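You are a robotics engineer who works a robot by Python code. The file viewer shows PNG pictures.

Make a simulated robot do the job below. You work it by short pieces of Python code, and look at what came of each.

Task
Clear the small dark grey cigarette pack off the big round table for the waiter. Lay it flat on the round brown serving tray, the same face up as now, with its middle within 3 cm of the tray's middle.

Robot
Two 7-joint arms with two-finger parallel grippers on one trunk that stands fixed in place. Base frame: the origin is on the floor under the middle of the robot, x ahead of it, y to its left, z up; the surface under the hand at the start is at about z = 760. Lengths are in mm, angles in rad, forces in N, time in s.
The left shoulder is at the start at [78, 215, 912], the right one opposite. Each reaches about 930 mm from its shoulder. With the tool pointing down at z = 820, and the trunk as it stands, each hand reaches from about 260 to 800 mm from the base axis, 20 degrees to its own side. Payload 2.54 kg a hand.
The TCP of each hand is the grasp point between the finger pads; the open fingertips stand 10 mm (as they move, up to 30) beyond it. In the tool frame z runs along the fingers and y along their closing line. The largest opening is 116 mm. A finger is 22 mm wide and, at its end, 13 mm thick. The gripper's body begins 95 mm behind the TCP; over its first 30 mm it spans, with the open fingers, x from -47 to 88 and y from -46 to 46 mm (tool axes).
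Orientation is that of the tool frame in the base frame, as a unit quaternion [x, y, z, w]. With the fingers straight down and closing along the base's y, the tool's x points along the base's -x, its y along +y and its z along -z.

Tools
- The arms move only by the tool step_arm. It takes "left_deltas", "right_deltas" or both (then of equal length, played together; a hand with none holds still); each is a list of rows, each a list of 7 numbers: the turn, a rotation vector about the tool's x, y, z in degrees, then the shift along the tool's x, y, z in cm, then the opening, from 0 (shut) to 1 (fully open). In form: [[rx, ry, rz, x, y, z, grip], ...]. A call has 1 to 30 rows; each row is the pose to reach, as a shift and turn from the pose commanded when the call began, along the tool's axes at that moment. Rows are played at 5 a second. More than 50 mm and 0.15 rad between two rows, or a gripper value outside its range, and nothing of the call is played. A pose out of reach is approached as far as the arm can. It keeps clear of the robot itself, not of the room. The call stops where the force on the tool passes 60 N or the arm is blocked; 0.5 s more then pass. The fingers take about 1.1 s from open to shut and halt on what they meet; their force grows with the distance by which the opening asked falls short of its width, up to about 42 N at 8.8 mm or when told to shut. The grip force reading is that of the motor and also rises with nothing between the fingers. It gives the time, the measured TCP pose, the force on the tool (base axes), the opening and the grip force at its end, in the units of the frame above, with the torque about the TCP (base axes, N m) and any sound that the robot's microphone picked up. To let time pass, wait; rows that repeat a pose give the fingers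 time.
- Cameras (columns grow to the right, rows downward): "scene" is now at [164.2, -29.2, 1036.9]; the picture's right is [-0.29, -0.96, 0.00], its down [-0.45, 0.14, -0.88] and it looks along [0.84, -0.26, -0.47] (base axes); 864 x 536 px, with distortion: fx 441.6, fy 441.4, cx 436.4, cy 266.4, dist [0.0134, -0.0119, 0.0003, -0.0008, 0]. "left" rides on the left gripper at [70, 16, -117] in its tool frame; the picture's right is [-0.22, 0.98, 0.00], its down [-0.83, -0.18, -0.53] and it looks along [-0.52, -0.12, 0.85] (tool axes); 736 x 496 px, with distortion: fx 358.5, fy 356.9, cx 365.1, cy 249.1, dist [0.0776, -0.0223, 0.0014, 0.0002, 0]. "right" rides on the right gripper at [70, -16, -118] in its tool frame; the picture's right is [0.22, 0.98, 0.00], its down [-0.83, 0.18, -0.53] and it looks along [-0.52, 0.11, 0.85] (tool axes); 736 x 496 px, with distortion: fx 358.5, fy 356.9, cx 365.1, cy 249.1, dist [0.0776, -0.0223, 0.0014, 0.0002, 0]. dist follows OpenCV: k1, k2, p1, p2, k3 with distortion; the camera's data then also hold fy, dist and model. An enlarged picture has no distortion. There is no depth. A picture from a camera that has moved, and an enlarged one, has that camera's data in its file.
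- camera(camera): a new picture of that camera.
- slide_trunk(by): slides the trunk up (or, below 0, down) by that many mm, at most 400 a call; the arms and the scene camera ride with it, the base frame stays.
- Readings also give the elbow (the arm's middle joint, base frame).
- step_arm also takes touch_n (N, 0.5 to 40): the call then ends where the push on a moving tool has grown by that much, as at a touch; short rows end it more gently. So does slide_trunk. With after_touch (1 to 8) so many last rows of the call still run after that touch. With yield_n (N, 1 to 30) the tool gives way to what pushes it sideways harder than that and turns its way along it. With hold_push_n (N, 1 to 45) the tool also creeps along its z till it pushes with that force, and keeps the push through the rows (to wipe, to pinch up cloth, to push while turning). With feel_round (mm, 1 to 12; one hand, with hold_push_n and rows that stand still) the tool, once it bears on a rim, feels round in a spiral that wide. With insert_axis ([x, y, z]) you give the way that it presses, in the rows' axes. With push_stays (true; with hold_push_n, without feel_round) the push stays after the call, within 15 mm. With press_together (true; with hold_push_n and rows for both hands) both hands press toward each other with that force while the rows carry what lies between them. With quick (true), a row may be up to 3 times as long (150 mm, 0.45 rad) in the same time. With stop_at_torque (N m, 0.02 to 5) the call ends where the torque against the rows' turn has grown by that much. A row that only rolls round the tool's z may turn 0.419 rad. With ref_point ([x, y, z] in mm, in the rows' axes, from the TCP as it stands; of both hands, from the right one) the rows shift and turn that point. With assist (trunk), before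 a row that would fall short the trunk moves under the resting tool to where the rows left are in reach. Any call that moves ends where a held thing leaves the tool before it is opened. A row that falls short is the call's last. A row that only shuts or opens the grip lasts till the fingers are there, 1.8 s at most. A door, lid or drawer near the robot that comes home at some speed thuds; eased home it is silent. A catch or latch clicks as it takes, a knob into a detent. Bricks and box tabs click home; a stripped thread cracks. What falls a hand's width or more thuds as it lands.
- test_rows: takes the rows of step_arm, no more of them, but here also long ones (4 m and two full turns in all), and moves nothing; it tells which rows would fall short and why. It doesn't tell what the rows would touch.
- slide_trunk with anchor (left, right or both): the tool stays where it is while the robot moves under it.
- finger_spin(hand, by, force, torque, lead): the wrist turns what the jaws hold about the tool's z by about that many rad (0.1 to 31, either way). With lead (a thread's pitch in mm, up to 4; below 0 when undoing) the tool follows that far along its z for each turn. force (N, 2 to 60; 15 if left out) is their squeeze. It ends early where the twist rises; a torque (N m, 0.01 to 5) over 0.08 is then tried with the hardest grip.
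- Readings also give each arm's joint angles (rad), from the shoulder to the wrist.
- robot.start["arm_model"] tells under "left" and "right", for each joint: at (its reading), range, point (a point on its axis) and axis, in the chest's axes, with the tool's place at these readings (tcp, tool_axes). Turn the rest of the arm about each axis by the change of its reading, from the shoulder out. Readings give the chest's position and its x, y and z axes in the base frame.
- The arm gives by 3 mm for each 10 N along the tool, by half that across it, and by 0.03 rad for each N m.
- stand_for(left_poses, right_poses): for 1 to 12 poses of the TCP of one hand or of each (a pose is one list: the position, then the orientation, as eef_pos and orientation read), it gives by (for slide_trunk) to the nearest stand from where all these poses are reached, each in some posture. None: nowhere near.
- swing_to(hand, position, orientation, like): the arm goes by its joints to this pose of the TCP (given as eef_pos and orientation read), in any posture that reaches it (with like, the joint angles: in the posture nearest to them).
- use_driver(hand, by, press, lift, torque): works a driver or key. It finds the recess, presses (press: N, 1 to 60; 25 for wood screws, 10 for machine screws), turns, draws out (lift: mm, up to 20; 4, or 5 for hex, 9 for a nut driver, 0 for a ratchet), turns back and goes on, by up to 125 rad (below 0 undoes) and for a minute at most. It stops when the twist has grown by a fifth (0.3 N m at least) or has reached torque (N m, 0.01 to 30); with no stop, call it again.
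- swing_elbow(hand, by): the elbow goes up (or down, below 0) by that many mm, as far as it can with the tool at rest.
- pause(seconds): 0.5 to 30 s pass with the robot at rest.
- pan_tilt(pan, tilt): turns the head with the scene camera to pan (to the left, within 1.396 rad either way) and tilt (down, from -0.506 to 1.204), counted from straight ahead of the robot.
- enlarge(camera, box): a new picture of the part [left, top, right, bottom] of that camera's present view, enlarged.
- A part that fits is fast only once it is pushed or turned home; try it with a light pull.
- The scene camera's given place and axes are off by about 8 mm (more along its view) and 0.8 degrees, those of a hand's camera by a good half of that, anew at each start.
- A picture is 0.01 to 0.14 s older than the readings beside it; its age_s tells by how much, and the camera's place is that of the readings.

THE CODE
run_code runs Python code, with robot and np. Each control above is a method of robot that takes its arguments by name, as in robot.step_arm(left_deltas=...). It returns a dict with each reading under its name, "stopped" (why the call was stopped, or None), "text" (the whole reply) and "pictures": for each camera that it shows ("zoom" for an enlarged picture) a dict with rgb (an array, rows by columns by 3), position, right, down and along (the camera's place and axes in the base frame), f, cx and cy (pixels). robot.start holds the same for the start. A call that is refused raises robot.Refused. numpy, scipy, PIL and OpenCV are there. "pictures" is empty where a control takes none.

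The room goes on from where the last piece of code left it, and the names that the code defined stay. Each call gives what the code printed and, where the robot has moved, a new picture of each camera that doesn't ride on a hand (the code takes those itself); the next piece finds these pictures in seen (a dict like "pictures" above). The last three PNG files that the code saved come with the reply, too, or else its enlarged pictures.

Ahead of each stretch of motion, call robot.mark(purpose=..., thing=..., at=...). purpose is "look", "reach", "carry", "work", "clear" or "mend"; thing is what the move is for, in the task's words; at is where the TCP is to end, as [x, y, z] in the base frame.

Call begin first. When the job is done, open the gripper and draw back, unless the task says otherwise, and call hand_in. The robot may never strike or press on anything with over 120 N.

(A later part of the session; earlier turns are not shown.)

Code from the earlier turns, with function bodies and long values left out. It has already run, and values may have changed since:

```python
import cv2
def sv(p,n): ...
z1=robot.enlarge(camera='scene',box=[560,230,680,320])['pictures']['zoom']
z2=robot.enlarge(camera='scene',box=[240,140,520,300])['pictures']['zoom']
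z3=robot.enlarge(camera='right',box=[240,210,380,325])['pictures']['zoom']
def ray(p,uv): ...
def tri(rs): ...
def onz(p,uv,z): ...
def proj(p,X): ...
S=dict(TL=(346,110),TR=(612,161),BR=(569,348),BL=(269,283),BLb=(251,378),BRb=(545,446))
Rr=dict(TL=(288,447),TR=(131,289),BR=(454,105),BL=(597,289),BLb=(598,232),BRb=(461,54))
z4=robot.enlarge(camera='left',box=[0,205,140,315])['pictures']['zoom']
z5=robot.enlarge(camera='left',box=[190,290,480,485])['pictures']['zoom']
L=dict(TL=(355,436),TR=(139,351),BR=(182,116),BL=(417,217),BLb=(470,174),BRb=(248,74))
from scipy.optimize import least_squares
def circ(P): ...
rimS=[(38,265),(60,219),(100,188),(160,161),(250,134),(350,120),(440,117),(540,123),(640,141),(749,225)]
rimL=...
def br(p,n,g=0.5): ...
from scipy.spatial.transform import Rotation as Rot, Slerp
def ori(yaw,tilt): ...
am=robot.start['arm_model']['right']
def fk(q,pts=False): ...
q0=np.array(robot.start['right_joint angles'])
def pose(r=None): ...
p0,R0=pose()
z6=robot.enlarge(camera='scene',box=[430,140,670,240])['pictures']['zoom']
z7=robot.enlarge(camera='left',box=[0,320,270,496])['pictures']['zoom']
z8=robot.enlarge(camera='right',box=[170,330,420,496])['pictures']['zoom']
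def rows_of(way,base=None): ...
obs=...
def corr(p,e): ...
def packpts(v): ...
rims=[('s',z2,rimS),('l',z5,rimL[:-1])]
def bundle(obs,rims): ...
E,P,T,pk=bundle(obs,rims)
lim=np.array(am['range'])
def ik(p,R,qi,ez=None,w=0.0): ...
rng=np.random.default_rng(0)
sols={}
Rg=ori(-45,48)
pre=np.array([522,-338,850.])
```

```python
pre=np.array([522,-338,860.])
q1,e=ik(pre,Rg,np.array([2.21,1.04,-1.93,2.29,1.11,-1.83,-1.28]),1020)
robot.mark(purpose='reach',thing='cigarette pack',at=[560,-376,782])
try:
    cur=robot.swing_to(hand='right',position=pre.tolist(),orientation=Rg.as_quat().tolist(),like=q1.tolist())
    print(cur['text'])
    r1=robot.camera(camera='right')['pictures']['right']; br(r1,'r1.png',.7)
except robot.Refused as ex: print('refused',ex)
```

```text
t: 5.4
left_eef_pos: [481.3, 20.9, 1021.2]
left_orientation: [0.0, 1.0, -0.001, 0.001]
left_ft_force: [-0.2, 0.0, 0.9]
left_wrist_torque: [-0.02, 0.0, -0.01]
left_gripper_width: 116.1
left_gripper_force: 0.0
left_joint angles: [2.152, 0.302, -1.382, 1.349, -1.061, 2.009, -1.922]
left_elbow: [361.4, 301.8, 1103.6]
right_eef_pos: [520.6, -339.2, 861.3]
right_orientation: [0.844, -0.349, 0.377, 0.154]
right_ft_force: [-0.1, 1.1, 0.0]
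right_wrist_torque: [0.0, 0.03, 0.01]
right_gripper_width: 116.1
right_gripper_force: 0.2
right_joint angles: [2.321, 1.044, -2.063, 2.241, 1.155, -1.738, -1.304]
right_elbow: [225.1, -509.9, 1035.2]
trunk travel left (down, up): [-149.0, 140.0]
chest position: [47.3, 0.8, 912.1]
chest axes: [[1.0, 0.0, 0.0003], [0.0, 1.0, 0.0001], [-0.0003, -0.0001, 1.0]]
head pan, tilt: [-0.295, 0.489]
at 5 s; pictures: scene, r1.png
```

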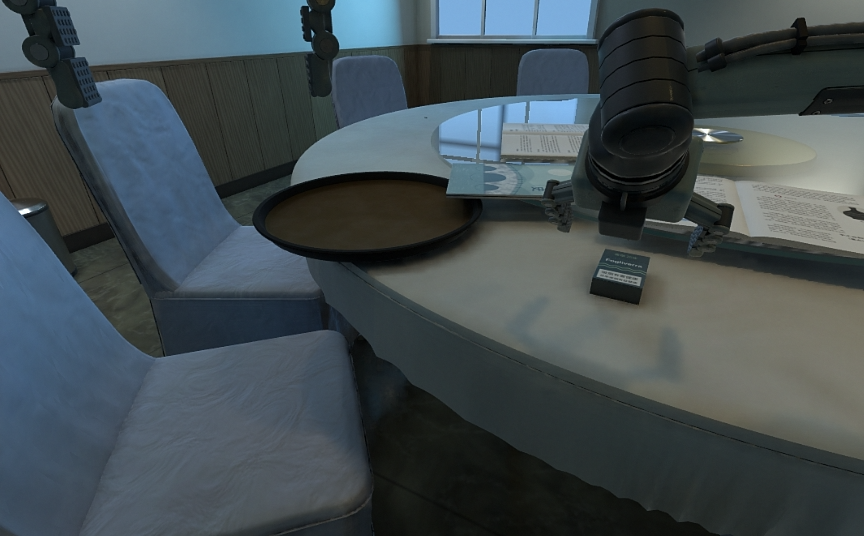

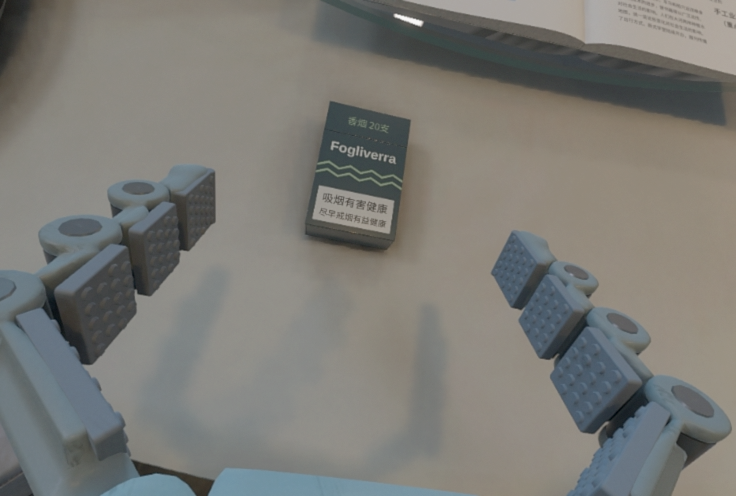

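```python
z9=robot.enlarge(camera='right',box=[250,90,470,260])['pictures']['zoom']; br(z9,'a.png',.7)
z10=robot.enlarge(camera='scene',box=[520,120,760,270])['pictures']['zoom']; br(z10,'b.png',.55)
l1=robot.camera(camera='left')['pictures']['left']; br(l1,'c.png',.6)
pp=packpts(pk)
for k in pp: print(k,proj(corr(z9,E['r']),pp[k]))
```

```text
TLb [[285.85 112.68]]
TL [[292.57  56.33]]
TRb [[501.6  161.09]]
TR [[526.64 110.27]]
BRb [[457.47 490.31]]
BR [[481.07 465.19]]
BLb [[218.29 445.3 ]]
BL [[219.17 415.07]]
at 5 s; pictures: a.png, b.png, c.png
```

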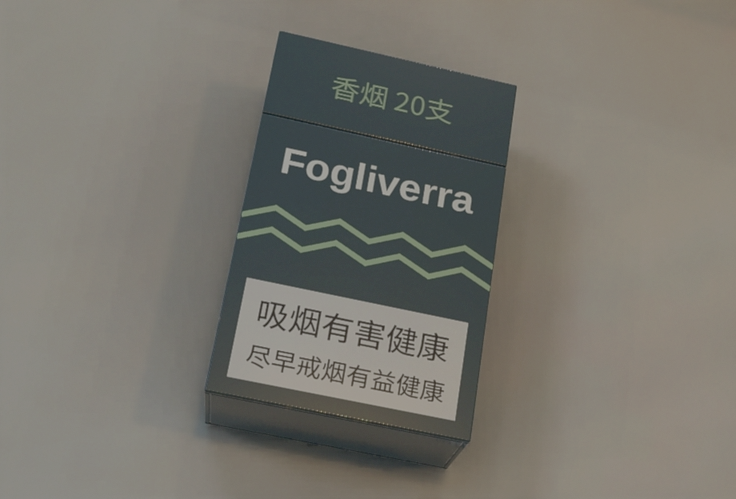

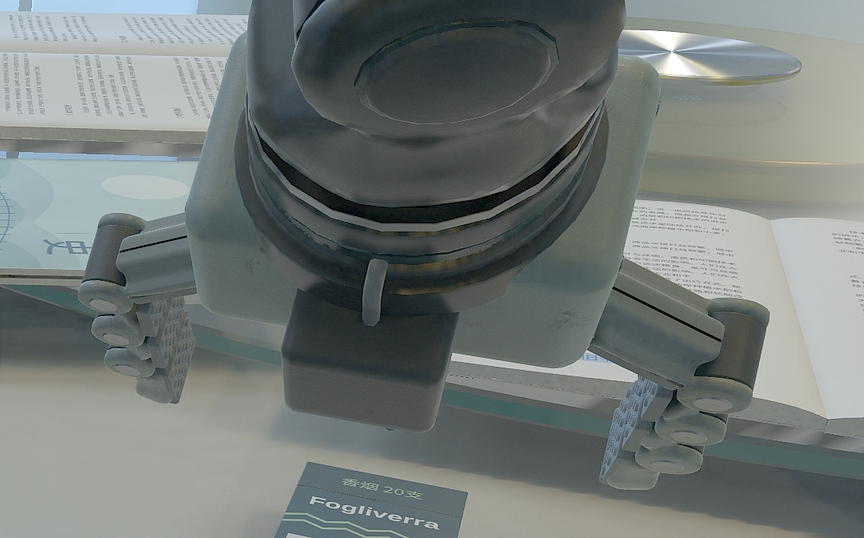

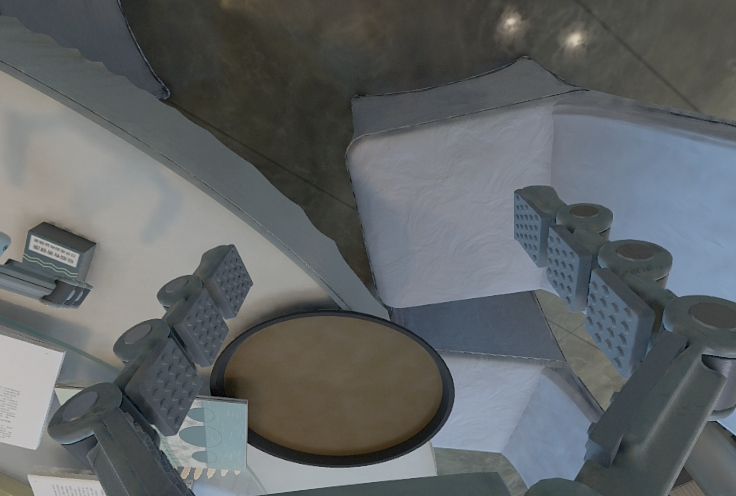

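```python
N=dict(TL=(280,31),TR=(517,86),BR=(471,441),BL=(204,391),BLb=(205,423),BRb=(446,469))
obs2=obs+[(k,'r',z9,N[k]) for k in N]
E,P,T,pk=bundle(obs2,rims)
for k in N: print(k,tri([ray(z3,Rr[k]),ray(z9,N[k])]))
z11=robot.enlarge(camera='left',box=[0,235,120,325])['pictures']['zoom']; br(z11,'a.png',.5)
z12=robot.enlarge(camera='right',box=[90,150,270,290])['pictures']['zoom']; br(z12,'b.png',.6)
z13=robot.enlarge(camera='right',box=[460,215,640,355])['pictures']['zoom']; br(z13,'c.png',.6)
p,R=pose()
for y in (-58,58):
  for x in (-11,11):
    X=p+R.apply([x,y,10]);print(x,y,proj(corr(z10,E['s']),X),proj(corr(z11,E['l']),X),proj(corr(z12 if y<0 else z13,E['r']),X))
```

```text
rms 0.5129972459134015 {'s': array([-5.79, -7.34,  8.48, -0.19, -0.34,  0.2 ]), 'r': array([-1.42,  1.69,  5.8 , -0.07,  0.  , -0.16]), 'l': array([ 0.06, -0.92, -3.61,  0.29, -0.44, -0.25])}
pack [ 575.93 -387.97  754.41   -0.78   87.95   55.87   22.48] -44.95257598894535 [1.62 0.84 3.19 0.   0.74 0.45 0.45]
tray [ 891.15 -123.64  781.87  188.77] [6.69 2.36 5.03 2.63]
{'bk1': array([ 845.49, -242.84,  800.32]), 'bk2': array([ 746.65, -485.14,  801.66]), 'bk3': array([1010.57, -310.5 ,  802.97]), 'n28': array([ 686.11, -453.25,  798.93]), 'pg': array([ 689.49, -433.83,  798.09]), 'pg2': array([ 874.73, -608.55,  799.63]), 'sun': array([ 891.61, -483.44,  801.24])}
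TL (array([ 627.78, -400.93,  777.16]), [2.6, 2.6])
TR (array([ 587.11, -440.84,  777.8 ]), [2.6, 2.6])
BR (array([ 524.08, -377.78,  776.72]), [2.5, 2.5])
BL (array([ 565.72, -337.56,  774.51]), [2.1, 2.1])
BLb (array([ 565.62, -337.56,  751.73]), [2.2, 2.2])
BRb (array([ 524.56, -377.89,  752.63]), [2.2, 2.2])
-11 -58 [[192.68 388.35]] [[418.52 256.5 ]] [[505.56 260.24]]
11 -58 [[211.31 322.68]] [[340.26 368.38]] [[507.75  68.46]]
-11 58 [[618.05 466.13]] [[-329.8   -51.73]] [[220.52 217.61]]
11 58 [[635.18 392.6 ]] [[-432.19   64.21]] [[304.82  59.01]]
at 5 s; pictures: a.png, b.png, c.png
```

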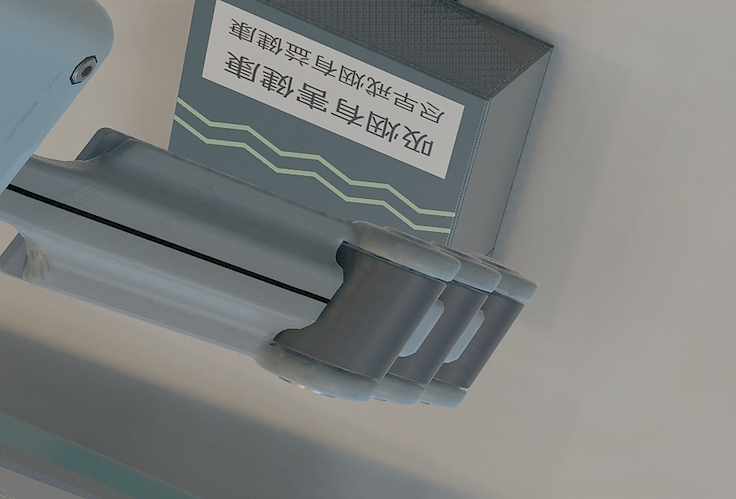

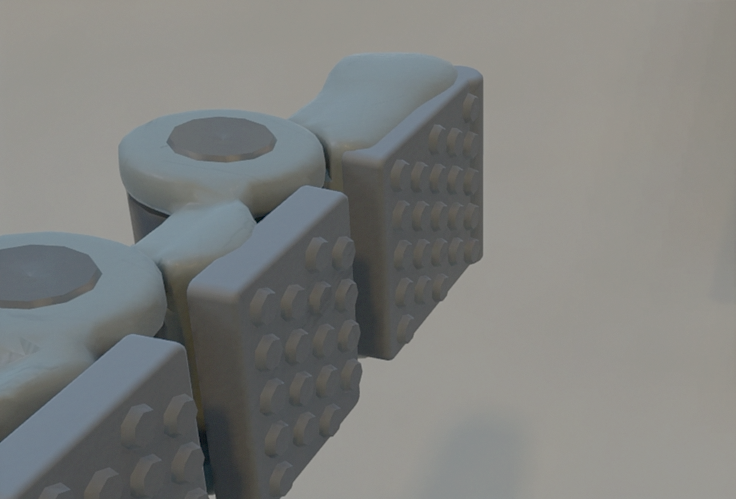

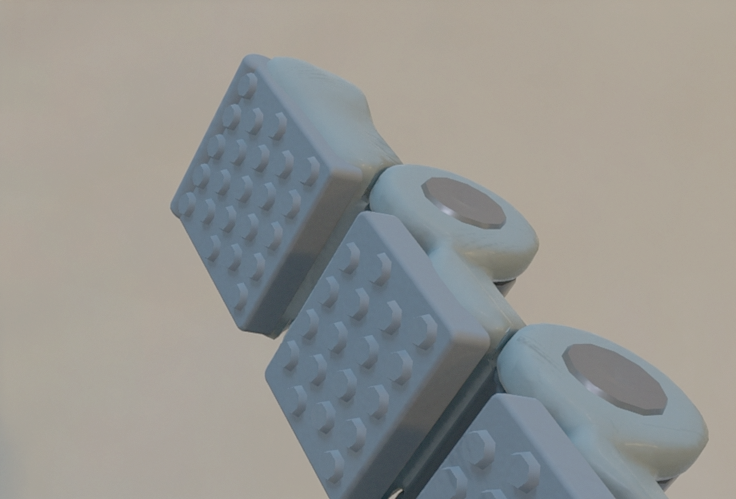

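```python
pf,Rf=pose()
fing=[('r',z12,(484,69),(1,-1,0)),('r',z12,(483,261),(-1,-1,0)),('r',z13,(246,53),(1,1,0)),('r',z13,(169,210),(-1,1,0)),
('r',z12,(383,155),(1,-1,1)),('r',z12,(391,360),(-1,-1,1)),('r',z13,(330,168),(1,1,1)),('r',z13,(241,333),(-1,1,1)),
('s',z10,(177,404),(-1,-1,0)),('s',z10,(599,481),(-1,1,0))]
def bundle(obs,rims):
    pk0=np.array([575,-390,755,-np.pi/4,87,55,23.]);pp=packpts(pk0)
    names=sorted({o[0] for o in obs}-set(pp))
    X0=[tri([ray(o[2],o[3]) for o in obs if o[0]==n])[0] for n in names]
    sig=np.r_[[5,5,9],[.5]*3,[3,3,5],[.3]*3,[3,3,5],[.3]*3]
    F0=np.array([11,58.5,10,-15.]);Fs=np.array([.4,.7,1.,10])
    def un(v):
        E=dict(s=v[:6],r=v[6:12],l=v[12:18]);P=packpts(v[18:25]);P.update(zip(names,v[33:].reshape(-1,3)));return E,P,v[25:29]
    def f(v):
        E,P,T=un(v);r=list(v[:18]/sig);F=v[29:33];r+=list((F-F0)/Fs)
        for n,c,p,uv in obs:
            r+=list((proj(corr(p,E[c]),P[n])[0]-uv)/p['f']/0.0015)
        for c,p,uv,(i,j,k) in fing:
            r+=list((proj(corr(p,E[c]),pf+Rf.apply([i*F[0],j*F[1],F[2+k]]))[0]-uv)/p['f']/0.003)
        for c,p,us in rims:
            q=corr(p,E[c]);r+=[(np.linalg.norm(onz(q,u,T[2])[:2]-T[:2])-T[3])/2.5 for u in us]
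        return np.array(r)
    s=least_squares(f,np.r_[np.zeros(18),pk0,912,-128,770,195,F0,np.ravel(X0)],x_scale='jac')
    sd=np.sqrt(np.diag(np.linalg.inv(s.jac.T@s.jac)))
    E,P,T=un(s.x)
    print('rms',np.sqrt(np.mean(s.fun**2)),E);print('pack',s.x[18:25],np.degrees(s.x[21]),sd[18:25]);print('tray',T,sd[25:29],'F',s.x[29:33]);print({n:P[n] for n in names})
    return E,P,T,s.x[18:25]
E,P,T,pk=bundle(obs2,rims)
t=48
way=[([565,-377,783],ori(-45,t),1),([555,-360,850],ori(-45,t),1),([680,-200,870],ori(-10,t),1),([850,-128,840],ori(6,t),1),([878,-125,785],ori(6,t),1),([890,-125,785],ori(6,t),1),([900,-125,785],ori(6,t),1)]
print(robot.test_rows(right_deltas=rows_of(way))['text'])
```

```text
rms 0.6956839901045907 {'s': array([ -3.6 , -12.32,   6.07,  -0.13,  -0.25,   0.14]), 'r': array([ 4.75,  4.06, -0.63,  0.1 , -0.67, -0.15]), 'l': array([-2.85, -0.7 , -8.43,  0.24, -0.61, -0.29])}
pack [ 570.66 -386.54  764.3    -0.78   86.86   55.05   22.21] -44.975644464016504 [0.71 0.52 1.33 0.   0.62 0.37 0.43]
tray [ 882.11 -125.89  791.11  186.54] [5.86 2.11 3.77 2.45] F [ 11.04  58.46   8.47 -14.71]
{'bk1': array([ 838.54, -244.14,  808.24]), 'bk2': array([ 740.17, -483.63,  810.91]), 'bk3': array([1000.66, -310.51,  812.08]), 'n28': array([ 679.88, -451.54,  808.31]), 'pg': array([ 683.18, -432.29,  807.45]), 'pg2': array([ 866.3 , -605.42,  809.35]), 'sun': array([ 885.6 , -483.17,  809.82])}
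every row is in reach
at 5 s; pictures: scene
```

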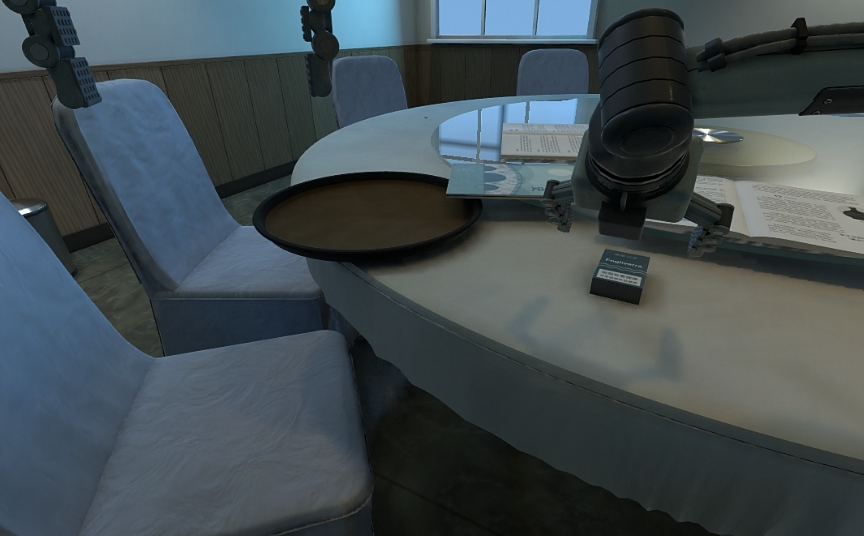

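```python
def ease(n): 
    s=np.arange(1,n+1)/n; return s*s*(3-2*s)
def line(p1,R1,g0,g1,n,base=None):
    p,R=base or pose(); sl=Slerp([0,1],Rot.concatenate([R,R1]))
    return [(p+(np.array(p1)-p)*s,sl(s),g0+(g1-g0)*min(1,s*1.3)) for s in ease(n)]
def brief(r): print({k:r[k] for k in r if k.startswith('right') or k in('t','stopped','chest position')}, [l for l in r['text'].split('\n') if 'sound' in l or 'heard' in l])
robot.mark(purpose='reach',thing='cigarette pack',at=[562,-378,790])
cur=robot.step_arm(right_deltas=rows_of(line([555,-371,812],Rg,1,0.66,6)));brief(cur)
r2=robot.camera(camera='right')['pictures']['right']; br(r2,'a.png',.7)
z14=robot.enlarge(camera='right',box=[200,100,530,320])['pictures']['zoom']; br(z14,'b.png',.6)
z15=robot.enlarge(camera='scene',box=[540,210,700,310])['pictures']['zoom']; br(z15,'c.png',.55)
pp=packpts(pk)
for k in pp: print(k,proj(corr(z14,E['r']),pp[k]))
```

```text
{'stopped': None, 't': 6.8, 'right_eef_pos': [555.2, -368.5, 810.8], 'right_orientation': [0.844, -0.351, 0.374, 0.157], 'right_ft_force': [0.8, 0.0, -0.3], 'right_wrist_torque': [0.02, 0.01, 0.02], 'right_gripper_width': 76.1, 'right_gripper_force': 0.1, 'right_joint angles': [2.208, 1.079, -2.128, 2.161, 1.007, -1.623, -1.333], 'right_elbow': [228.4, -512.9, 1009.9], "right joints allow a turn about the tool's z of": [4.538, -1.745], 'chest position': [47.5, 0.8, 912.0]} []
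TLb [[271.86  82.86]]
TL [[275.54  26.69]]
TRb [[487.74 129.8 ]]
TR [[516.23  80.8 ]]
BRb [[446.03 472.35]]
BR [[473.27 461.48]]
BLb [[199.11 430.18]]
BL [[193.34 413.09]]
at 7 s; pictures: scene, a.png, b.png, c.png
```

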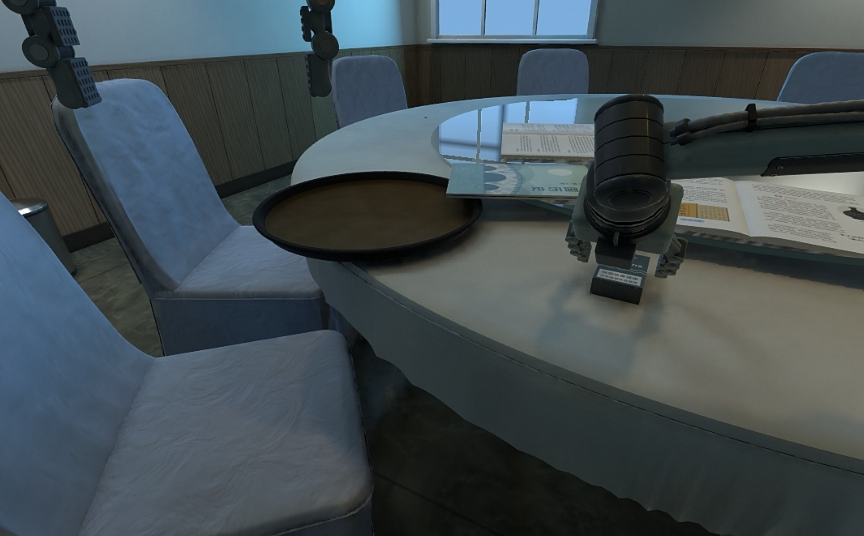

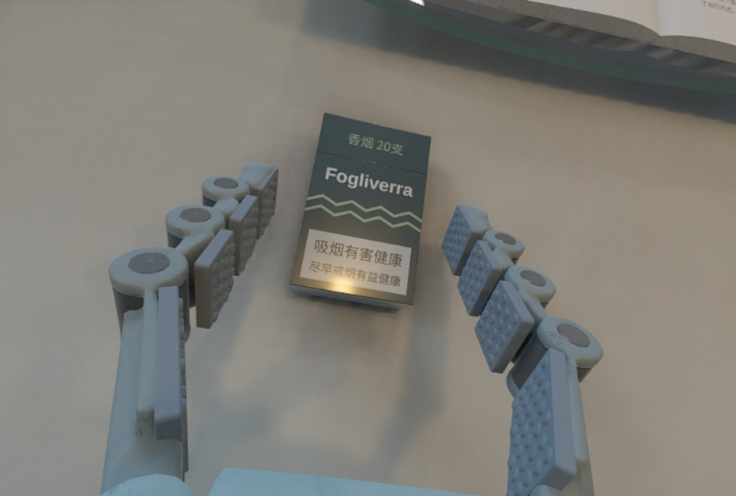

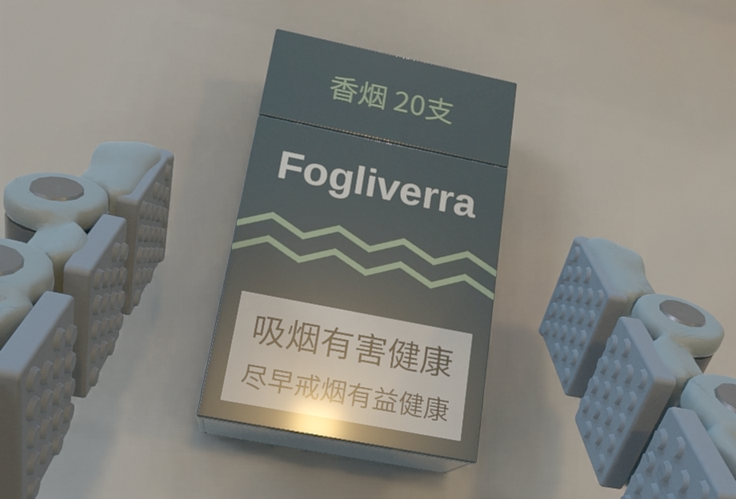

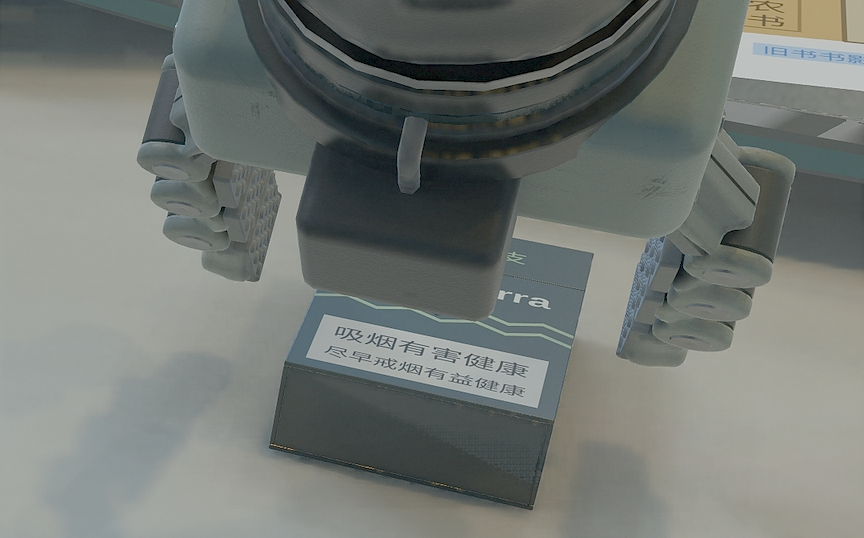

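```python
N2=dict(TL=(276,29),TR=(517,84),BR=(476,462),BL=(196,415),BLb=(204,433),BRb=(447,473))
obs3=obs2+[(k,'r',z14,N2[k]) for k in N2]
E,P,T,pk=bundle(obs3,rims)
p,R=pose();c=corr(z14,E['r']);s_=corr(z15,E['s'])
for uv,y in (((174,152),-38.4),((164,258),-38.4),((578,236),38.4),((538,331),38.4)):
    o,d=ray(c,uv);o=R.inv().apply(o-p);d=R.inv().apply(d);X=o+d*(y-o[1])/d[1];print(X,p+R.apply(X))
for a,b in (((164,258),(258,282)),((538,331),(616,356))):
    X,e=tri([ray(c,a),ray(s_,b)]);print(X,e,R.inv().apply(X-p))
print('pack mid in tool',R.inv().apply(np.r_[pk[:2],pk[2]+11]-p))
M=R.as_matrix();print(np.degrees(np.arctan2(M[1,2],M[0,2])),np.degrees(np.arccos(-M[2,2])),M[:,1])
```

```text
rms 0.7389994582022404 {'s': array([ -3.04, -12.5 ,   6.62,  -0.06,  -0.25,   0.16]), 'r': array([ 4.19,  3.99, -1.36,  0.03, -0.49, -0.09]), 'l': array([-3.87, -0.45, -8.53,  0.22, -0.61, -0.24])}
pack [ 569.78 -386.02  765.61   -0.78   86.16   54.71   22.38] -44.9370317281071 [0.43 0.37 0.93 0.   0.41 0.26 0.4 ]
tray [ 879.76 -126.38  793.2   185.68] [5.5  2.01 3.53 2.3 ] F [ 11.06  58.71   8.33 -14.93]
{'bk1': array([ 836.37, -244.04,  810.28]), 'bk2': array([ 738.42, -482.66,  812.43]), 'bk3': array([ 997.47, -310.16,  814.09]), 'n28': array([ 678.51, -450.79,  809.77]), 'pg': array([ 681.82, -431.62,  808.92]), 'pg2': array([ 863.67, -603.64,  811.16]), 'sun': array([ 882.77, -481.99,  811.62])}
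[  9.44 -38.4   26.39] [ 600.68 -359.86  800.  ]
[-13.21 -38.4   26.11] [ 589.81 -348.95  783.39]
[13.09 38.4  17.29] [ 543.15 -410.88  808.99]
[-9.3  38.4  18.92] [ 533.39 -401.11  791.31]
[ 587.14 -347.94  790.99] [0.1, 0.1] [ -9.32 -37.2   19.09]
[ 533.34 -401.14  791.44] [0.1, 0.1] [-9.21 38.46 18.82]
pack mid in tool [-10.12   1.9   39.78]
-45.3532785734765 47.857995027427584 [-0.71 -0.7   0.  ]
at 7 s; pictures: none, as the robot has not moved
```

```python
g=np.array([563,-379,792.])
robot.mark(purpose='reach',thing='cigarette pack',at=g.tolist())
way=line(g,Rg,.66,.66,4)+[(g,Rg,.55),(g,Rg,.44)]
cur=robot.step_arm(right_deltas=rows_of(way));brief(cur)
z16=robot.enlarge(camera='right',box=[200,100,530,340])['pictures']['zoom']; br(z16,'b.png',.6)
z17=robot.enlarge(camera='scene',box=[540,220,700,320])['pictures']['zoom']; br(z17,'c.png',.55)
z18=robot.enlarge(camera='left',box=[0,205,140,315])['pictures']['zoom']; br(z18,'a.png',.55)
pg,Rgr=pose()
```

```text
{'stopped': None, 't': 9.3, 'right_eef_pos': [562.0, -381.1, 791.5], 'right_orientation': [0.843, -0.35, 0.379, 0.156], 'right_ft_force': [0.4, -0.2, 0.0], 'right_mean force': [0.03, 0.15, 0.21], 'right_wrist_torque': [0.03, -0.01, -0.02], 'right_gripper_width': 56.1, 'right_gripper_force': 20.5, 'right_joint angles': [2.169, 1.096, -2.15, 2.142, 0.946, -1.581, -1.333], 'right_elbow': [229.0, -519.0, 1000.5], "right joints allow a turn about the tool's z of": [4.538, -1.745], 'chest position': [47.5, 0.8, 912.0]} []
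at 9 s; pictures: scene, b.png, c.png, a.png
```

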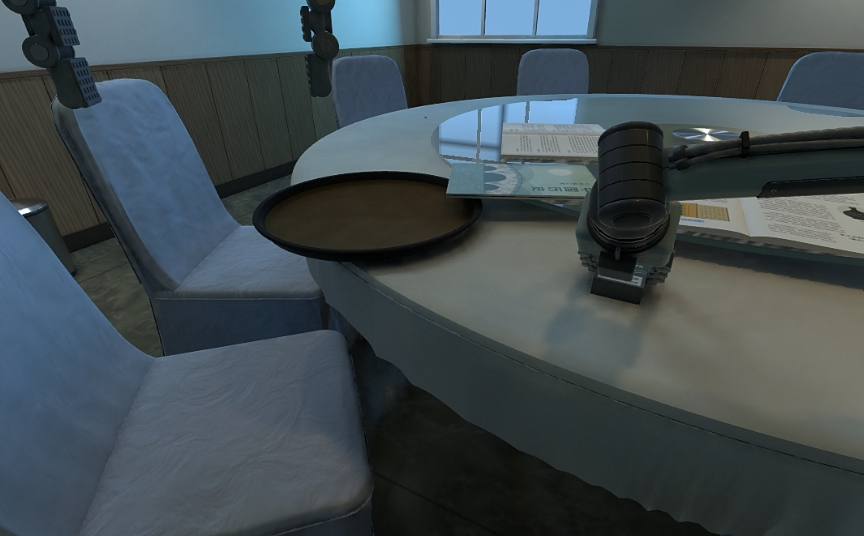

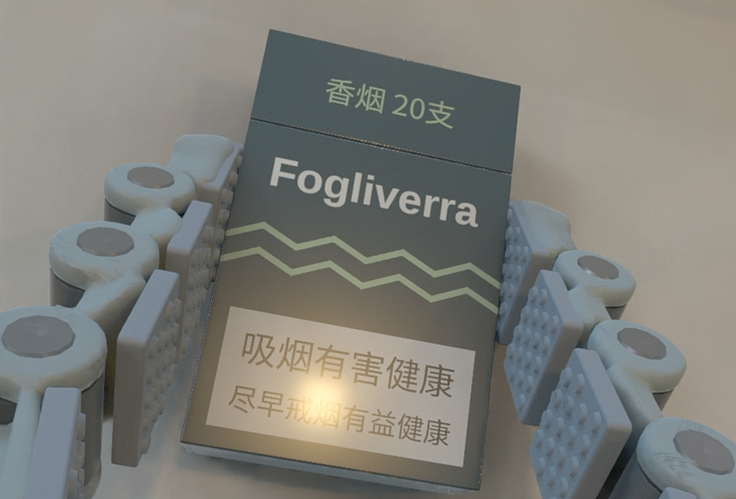

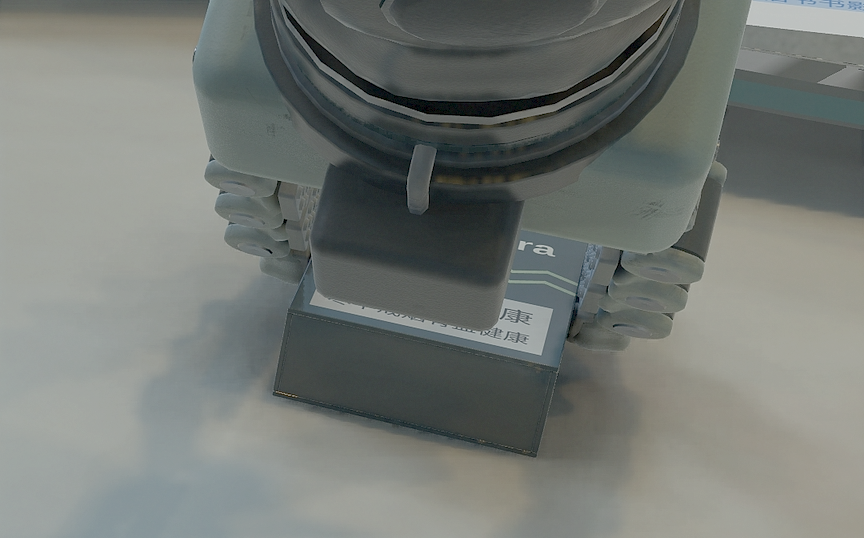

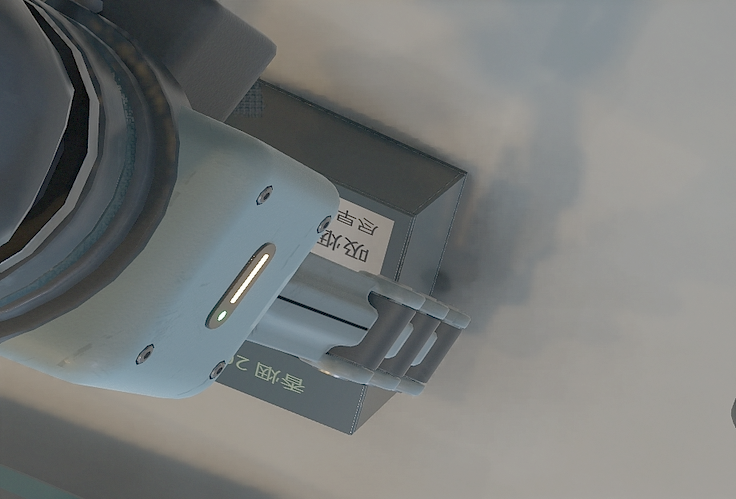

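```python
B=np.array([pg,pg+[0,0,105],[740,-195,905],[864,-127,838]])
way=[]
for s in ease(18):
    w=np.array([(1-s)**3,3*s*(1-s)**2,3*s*s*(1-s),s**3]);k=np.clip((s-.1)/.8,0,1);k=k*k*(3-2*k)
    way.append((w@B,ori(-45+51*k,48),.44))
d=[np.linalg.norm((p+R.apply([0,0,-235]))[:2]-[481,-60]) for p,R,_ in way]
st=[np.linalg.norm(a[0]-b[0]) for a,b in zip(way,way[1:])];sr=[(a[1].inv()*b[1]).magnitude() for a,b in zip(way,way[1:])]
tr=robot.test_rows(right_deltas=rows_of(way))['text']
print(min(d),max(st),max(sr),tr)
if min(d)>110 and max(st)<50 and max(sr)<.15 and 'every row' in tr:
    robot.mark(purpose='carry',thing='cigarette pack',at=[871,-127,796])
    cur=robot.step_arm(right_deltas=rows_of(way));brief(cur)
    r3=robot.camera(camera='right')['pictures']['right']; br(r3,'a.png',.6)
    z19=robot.enlarge(camera='right',box=[200,100,530,340])['pictures']['zoom']; br(z19,'b.png',.6)
    z20=robot.enlarge(camera='left',box=[190,290,480,485])['pictures']['zoom']; br(z20,'c.png',.55)
```

```text
162.60023917481107 42.261178248261736 0.13652114859579909 every row is in reach
{'stopped': None, 't': 13.4, 'right_eef_pos': [865.7, -126.4, 836.5], 'right_orientation': [0.913, 0.047, 0.406, -0.023], 'right_ft_force': [-0.2, -1.4, 0.0], 'right_wrist_torque': [-0.01, 0.02, -0.01], 'right_gripper_width': 56.1, 'right_gripper_force': 20.1, 'right_joint angles': [1.843, 0.361, -1.869, 1.002, 1.405, -0.833, -2.452], 'right_elbow': [403.9, -322.2, 1000.0], "right joints allow a turn about the tool's z of": [5.585, -0.524], 'chest position': [46.6, 1.4, 912.7]} []
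at 13 s; pictures: scene, a.png, b.png, c.png
```

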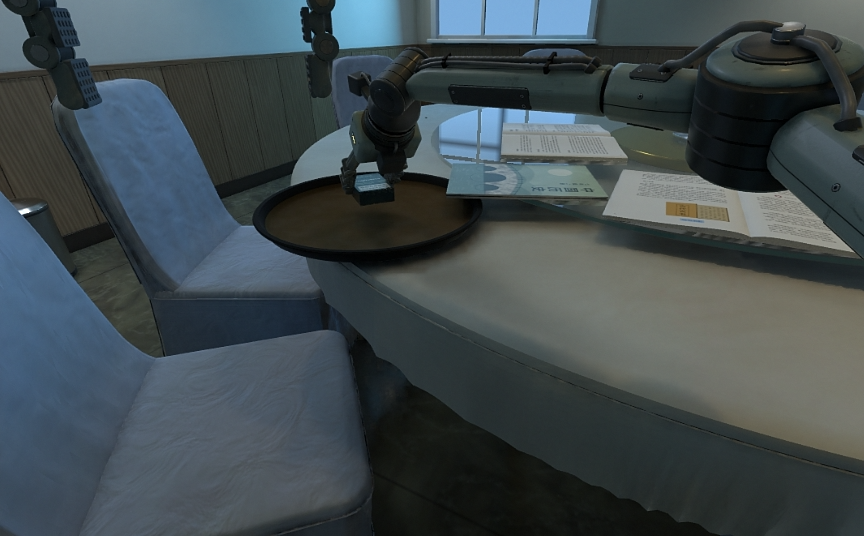

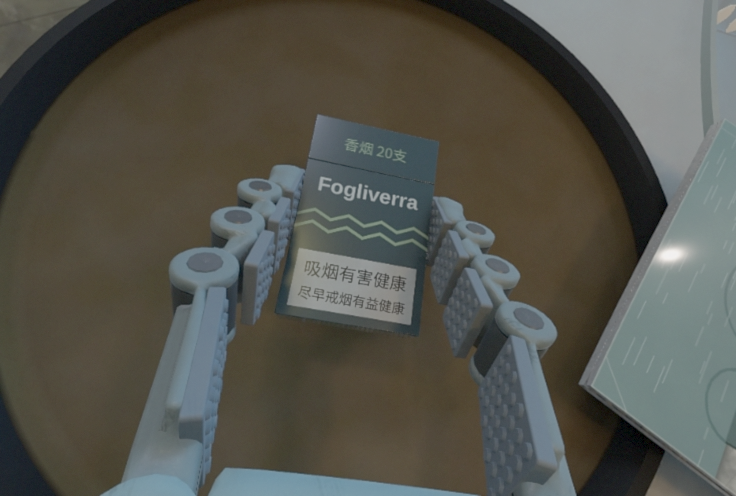

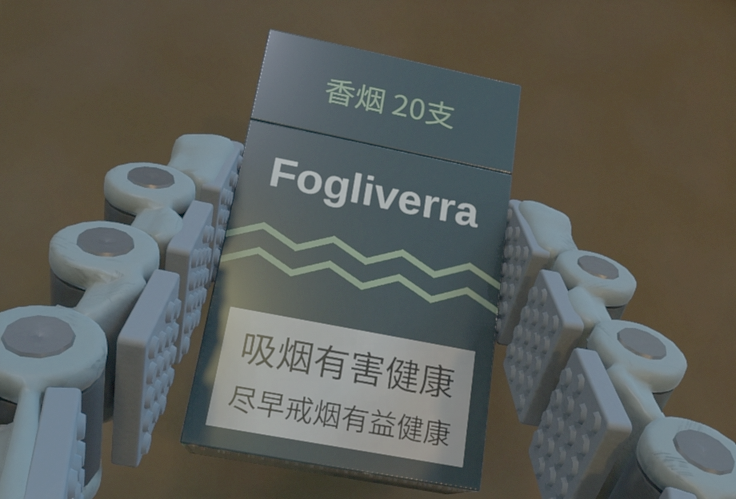

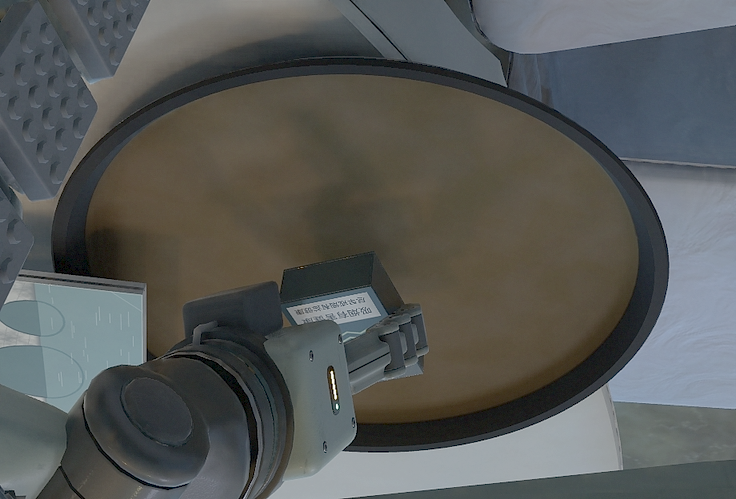

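```python
c=corr(r3,E['r'])
im=cv2.GaussianBlur(r3['rgb'].astype(np.float32),(0,0),1.2);rb=im[...,0]-im[...,2]
from scipy.ndimage import map_coordinates
pts=[]
for u in [(35,130),(75,75),(130,33),(180,7),(440,8),(500,42),(560,95),(605,160),(630,230),(5,180),(5,385),(40,470),(600,460)]:
    u=np.array(u,float);d=u-[320,270];d/=np.linalg.norm(d);ts=np.arange(-14,14,.5);L_=u+ts[:,None]*d
    v=map_coordinates(rb,[L_[:,1],L_[:,0]],order=1,mode='nearest');pts.append(L_[np.argmin(np.gradient(v))])
for z in (765,770,775): print(z,circ([onz(c,u,z) for u in pts]))
rimR=[(0,79),(55,2),(503,2),(560,40),(620,108),(650,160),(666,204),(645,490)]
for z in (785,793): print(z,circ([onz(c,u,z) for u in rimR]))
top=[onz(corr(z16,E['r']),u,pk[2]+pk[6]) for u in ((270,29),(521,86),(480,491),(180,442))]
print(np.array(top));mid_tool=Rgr.inv().apply(np.mean(top,0)-[0,0,11]-pg)
p,R=pose();print(mid_tool,p+R.apply(mid_tool),(R*Rgr.inv()).apply([0,0,1]))
print(tri([ray(c,(587,383)),ray(corr(z6,E['s']),(59,281)),ray(corr(z7,E['l']),(668,249))]))
```

```text
765 (array([ 895.47, -126.  ]), np.float64(182.9), array([ 0.5,  0.2,  0.1,  0.5, -0.3, -0.4, -0.3,  0. , -0.2,  0.4, -1.9,
        0.3,  0.9]))
770 (array([ 893.7 , -125.84]), np.float64(178.4), array([ 0.5,  0.2,  0.1,  0.4, -0.3, -0.3, -0.2,  0. , -0.2,  0.4, -1.9,
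        0.3,  0.9]))
775 (array([ 891.94, -125.67]), np.float64(173.9), array([ 0.5,  0.2,  0.1,  0.4, -0.3, -0.3, -0.2,  0. , -0.2,  0.4, -1.8,
        0.3,  0.9]))
785 (array([ 893.07, -122.89]), np.float64(193.6), array([-5. ,  5.6, -2.8,  0.7,  0.8,  0.7, -0.5,  0.4]))
793 (array([ 890.04, -122.73]), np.float64(185.2), array([-4.8,  5.3, -2.7,  0.6,  0.7,  0.7, -0.5,  0.4]))
[[ 619.4  -399.64  788.  ]
 [ 580.34 -438.11  788.  ]
 [ 519.5  -377.07  788.  ]
 [ 558.43 -338.37  788.  ]]
[-3.97 -0.13 17.36] [ 875.86 -125.15  821.92] [ 0.01 -0.    1.  ]
(array([ 840.08, -245.51,  808.14]), [0.9, 0.7, 0.6])
at 13 s; pictures: none, as the robot has not moved
```

```python
Rp=ori(6,48.3)
way=[(np.array(a,float),Rp,.44) for a in ([871,-126,830],[876,-126,821],[879,-126,812],[879,-126,806],[879,-126,802],[879,-126,799.5],[879,-126,797.5],[879,-126,795.5],[879,-126,793.5],[879,-126,791.5],[879,-126,789.5],[879,-126,787.5])]
print(robot.test_rows(right_deltas=rows_of(way))['text'])
robot.mark(purpose='carry',thing='cigarette pack',at=[879,-126,796])
cur=robot.step_arm(right_deltas=rows_of(way),touch_n=3);print(cur['text'])
r4=robot.camera(camera='right')['pictures']['right']; br(r4,'a.png',.6)
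z21=robot.enlarge(camera='right',box=[200,100,530,340])['pictures']['zoom']; br(z21,'b.png',.6)
z22=robot.enlarge(camera='scene',box=[300,165,444,255])['pictures']['zoom']; br(z22,'c.png',.5)
```

```text
every row is in reach
t: 16.6
left_eef_pos: [481.6, 21.1, 1020.9]
left_orientation: [-0.001, 1.0, -0.001, 0.0]
left_ft_force: [-0.2, -1.2, 0.7]
left_wrist_torque: [0.02, -0.02, 0.0]
left_gripper_width: 116.1
left_gripper_force: 0.1
left_joint angles: [2.152, 0.302, -1.381, 1.349, -1.061, 2.009, -1.922]
left_elbow: [361.4, 301.8, 1103.6]
right_eef_pos: [878.5, -125.9, 795.2]
right_orientation: [0.911, 0.049, 0.409, -0.022]
right_ft_force: [1.0, 0.6, 0.0]
right_wrist_torque: [0.02, -0.06, 0.02]
right_gripper_width: 56.1
right_gripper_force: 20.5
right_joint angles: [1.784, 0.337, -1.902, 0.956, 1.379, -0.759, -2.435]
right_elbow: [408.8, -313.3, 975.9]
right joints allow a turn about the tool's z of: [5.585, -0.524]
trunk travel left (down, up): [-149.0, 140.0]
chest position: [46.6, 1.4, 912.2]
chest axes: [[1.0, 0.0, 0.0001], [0.0, 1.0, 0.0], [-0.0001, 0.0, 1.0]]
head pan, tilt: [-0.295, 0.489]
stopped in row 11 (right hand): the force on the tool changed by as much as was asked; the commanded pose now lies on the row's line, as far along as the tool got
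at 17 s; pictures: scene, a.png, b.png, c.png
```

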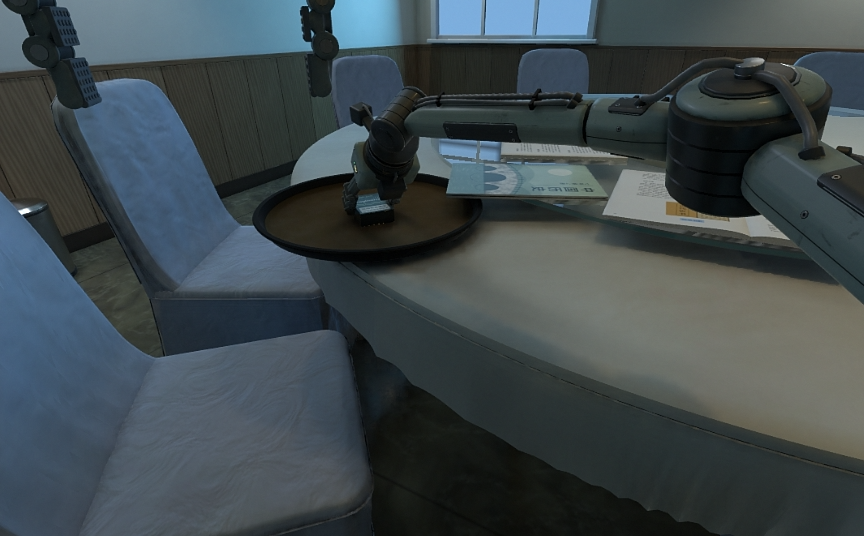

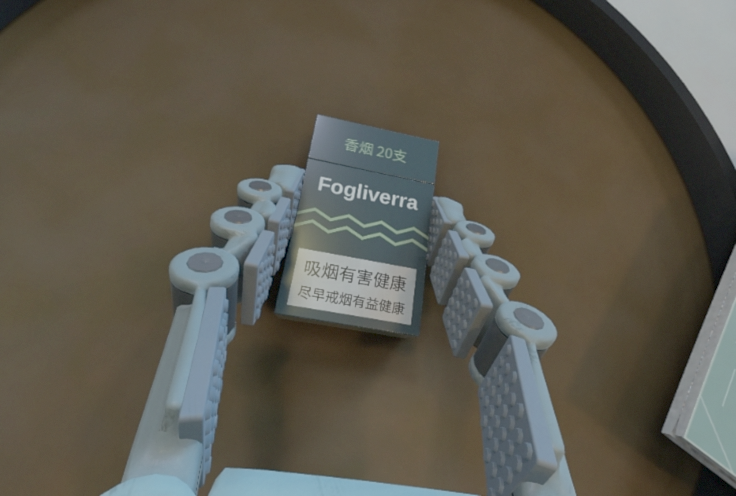

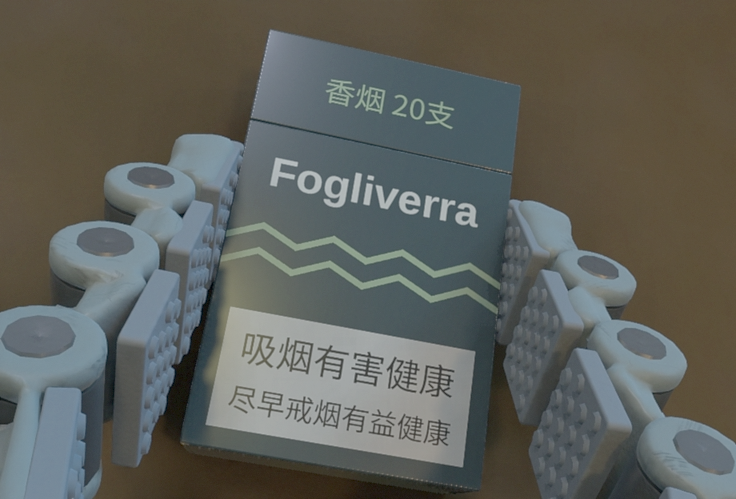

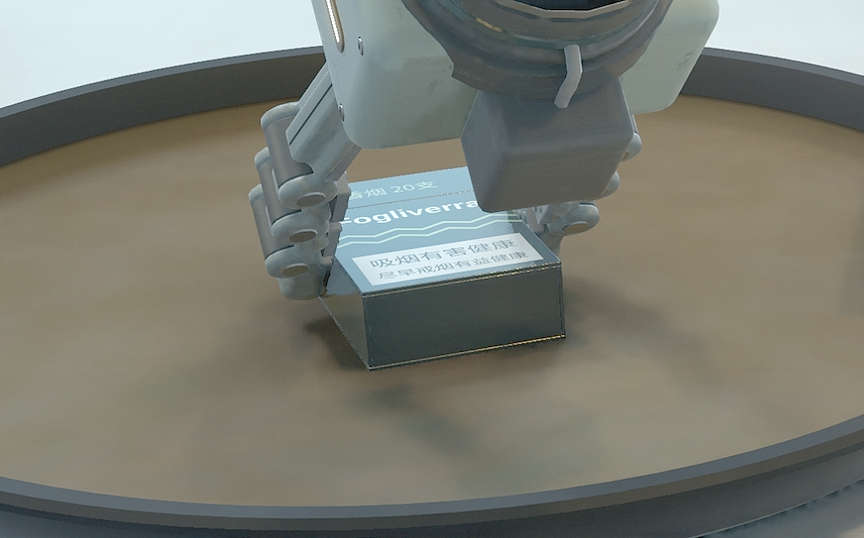

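```python
p,R=pose();end=np.array([790,-140,905.])
robot.mark(purpose='clear',thing='cigarette pack',at=end.tolist())
way=[(p,R,.70)]+line(end,R,.70,1,8)
cur=robot.step_arm(right_deltas=rows_of(way));print(cur['text'])
r5=robot.camera(camera='right')['pictures']['right']; br(r5,'a.png',.6)
z23=robot.enlarge(camera='scene',box=[240,140,520,300])['pictures']['zoom']; br(z23,'b.png',.5)
z24=robot.enlarge(camera='left',box=[190,290,480,485])['pictures']['zoom']; br(z24,'c.png',.55)
```

```text
t: 19.4
left_eef_pos: [481.5, 21.0, 1021.0]
left_orientation: [0.0, 1.0, -0.001, 0.0]
left_ft_force: [-0.7, -0.4, -0.1]
left_wrist_torque: [0.02, -0.05, 0.01]
left_gripper_width: 116.1
left_gripper_force: 0.1
left_joint angles: [2.152, 0.3, -1.381, 1.347, -1.061, 2.011, -1.922]
left_elbow: [361.4, 301.8, 1103.6]
right_eef_pos: [791.1, -138.8, 906.9]
right_orientation: [0.911, 0.049, 0.409, -0.021]
right_ft_force: [0.5, -1.1, 0.4]
right_wrist_torque: [0.01, 0.02, 0.02]
right_gripper_width: 116.1
right_gripper_force: 0.1
right_joint angles: [2.037, 0.543, -1.881, 1.361, 1.377, -0.963, -2.304]
right_elbow: [355.3, -381.8, 1044.3]
right joints allow a turn about the tool's z of: [5.411, -0.698]
trunk travel left (down, up): [-149.0, 140.0]
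chest position: [48.3, -0.2, 911.6]
chest axes: [[1.0, 0.0, 0.0001], [0.0, 1.0, 0.0], [-0.0001, 0.0, 1.0]]
head pan, tilt: [-0.295, 0.489]
at 19 s; pictures: scene, a.png, b.png, c.png
```

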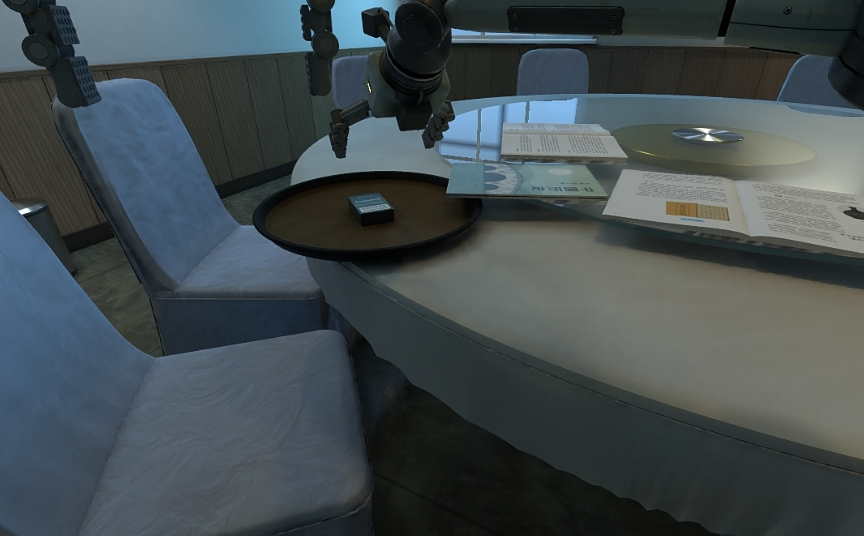

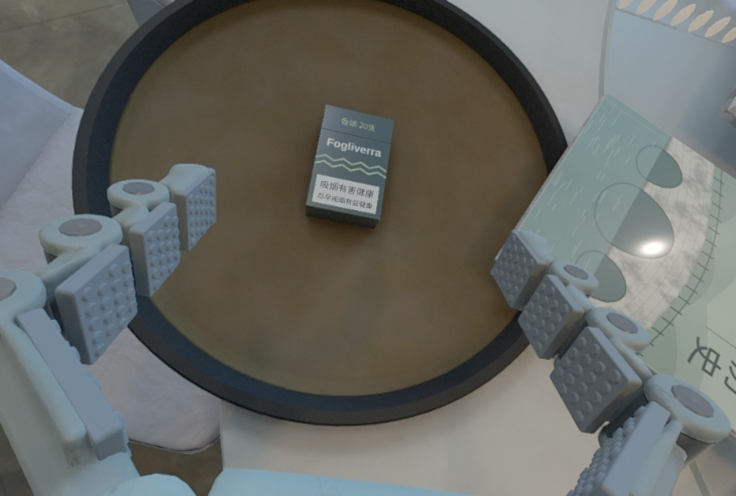

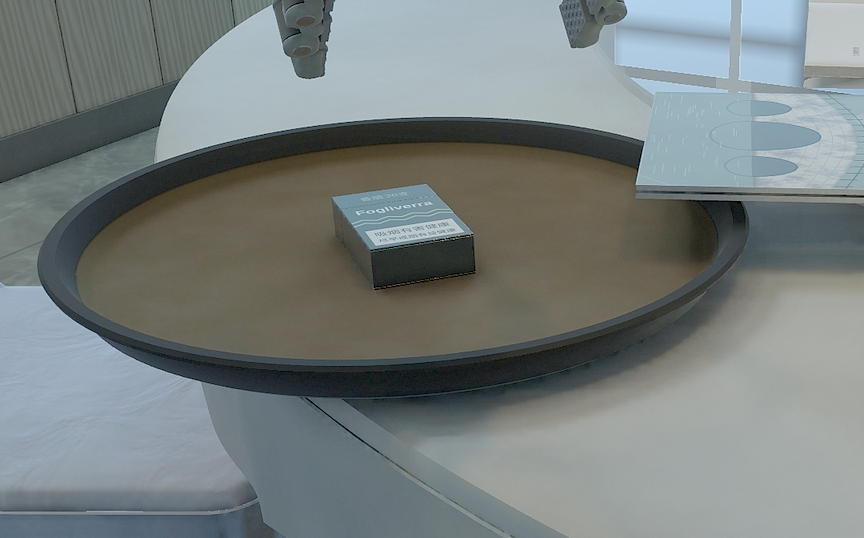

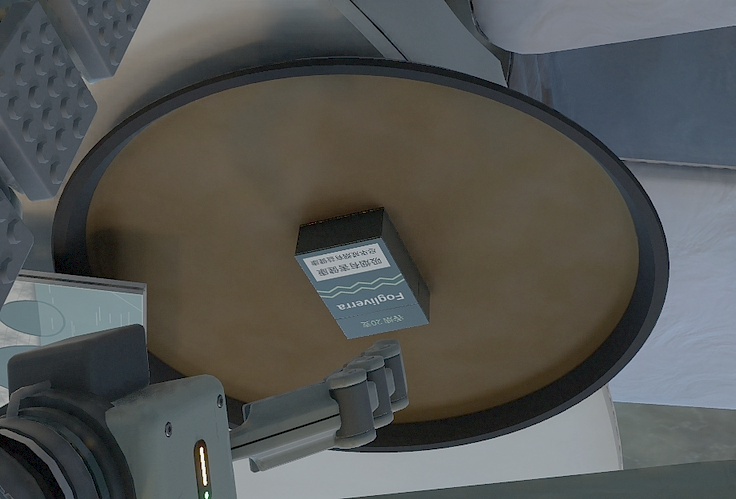

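```python
c=corr(r5,E['r'])
cc=circ([onz(c,u,793) for u in [(73,170),(84,108),(135,30),(450,2),(520,62),(567,146),(528,345),(450,402),(350,425),(220,400),(135,335)]])
m=np.mean([onz(c,u,791.5) for u in [(326,104),(394,120),(379,219),(305,204)]],0)
print(cc,m,np.linalg.norm(m[:2]-cc[0]))
c=corr(z24,E['l']);cc=circ([onz(c,u,793) for u in rimL[:-1]])
m=np.mean([onz(c,u,791.5) for u in [(294,256),(382,238),(428,323),(347,339)]],0)
print(cc[:2],m,np.linalg.norm(m[:2]-cc[0]))
```

```text
(array([ 886.31, -124.1 ]), np.float64(184.9), array([-1.1,  0.1,  1. ,  0.9, -1.1, -0.7,  0.9,  0.3, -0.1,  0.5, -0.9])) [ 887.24 -123.75  791.5 ] 0.9985957238423474
(array([ 880.01, -126.44]), np.float64(186.1)) [ 883.12 -126.71  791.5 ] 3.1172115375221483
at 19 s; pictures: none, as the robot has not moved
```

Request:
hand_in()

```text
Handed in.
```

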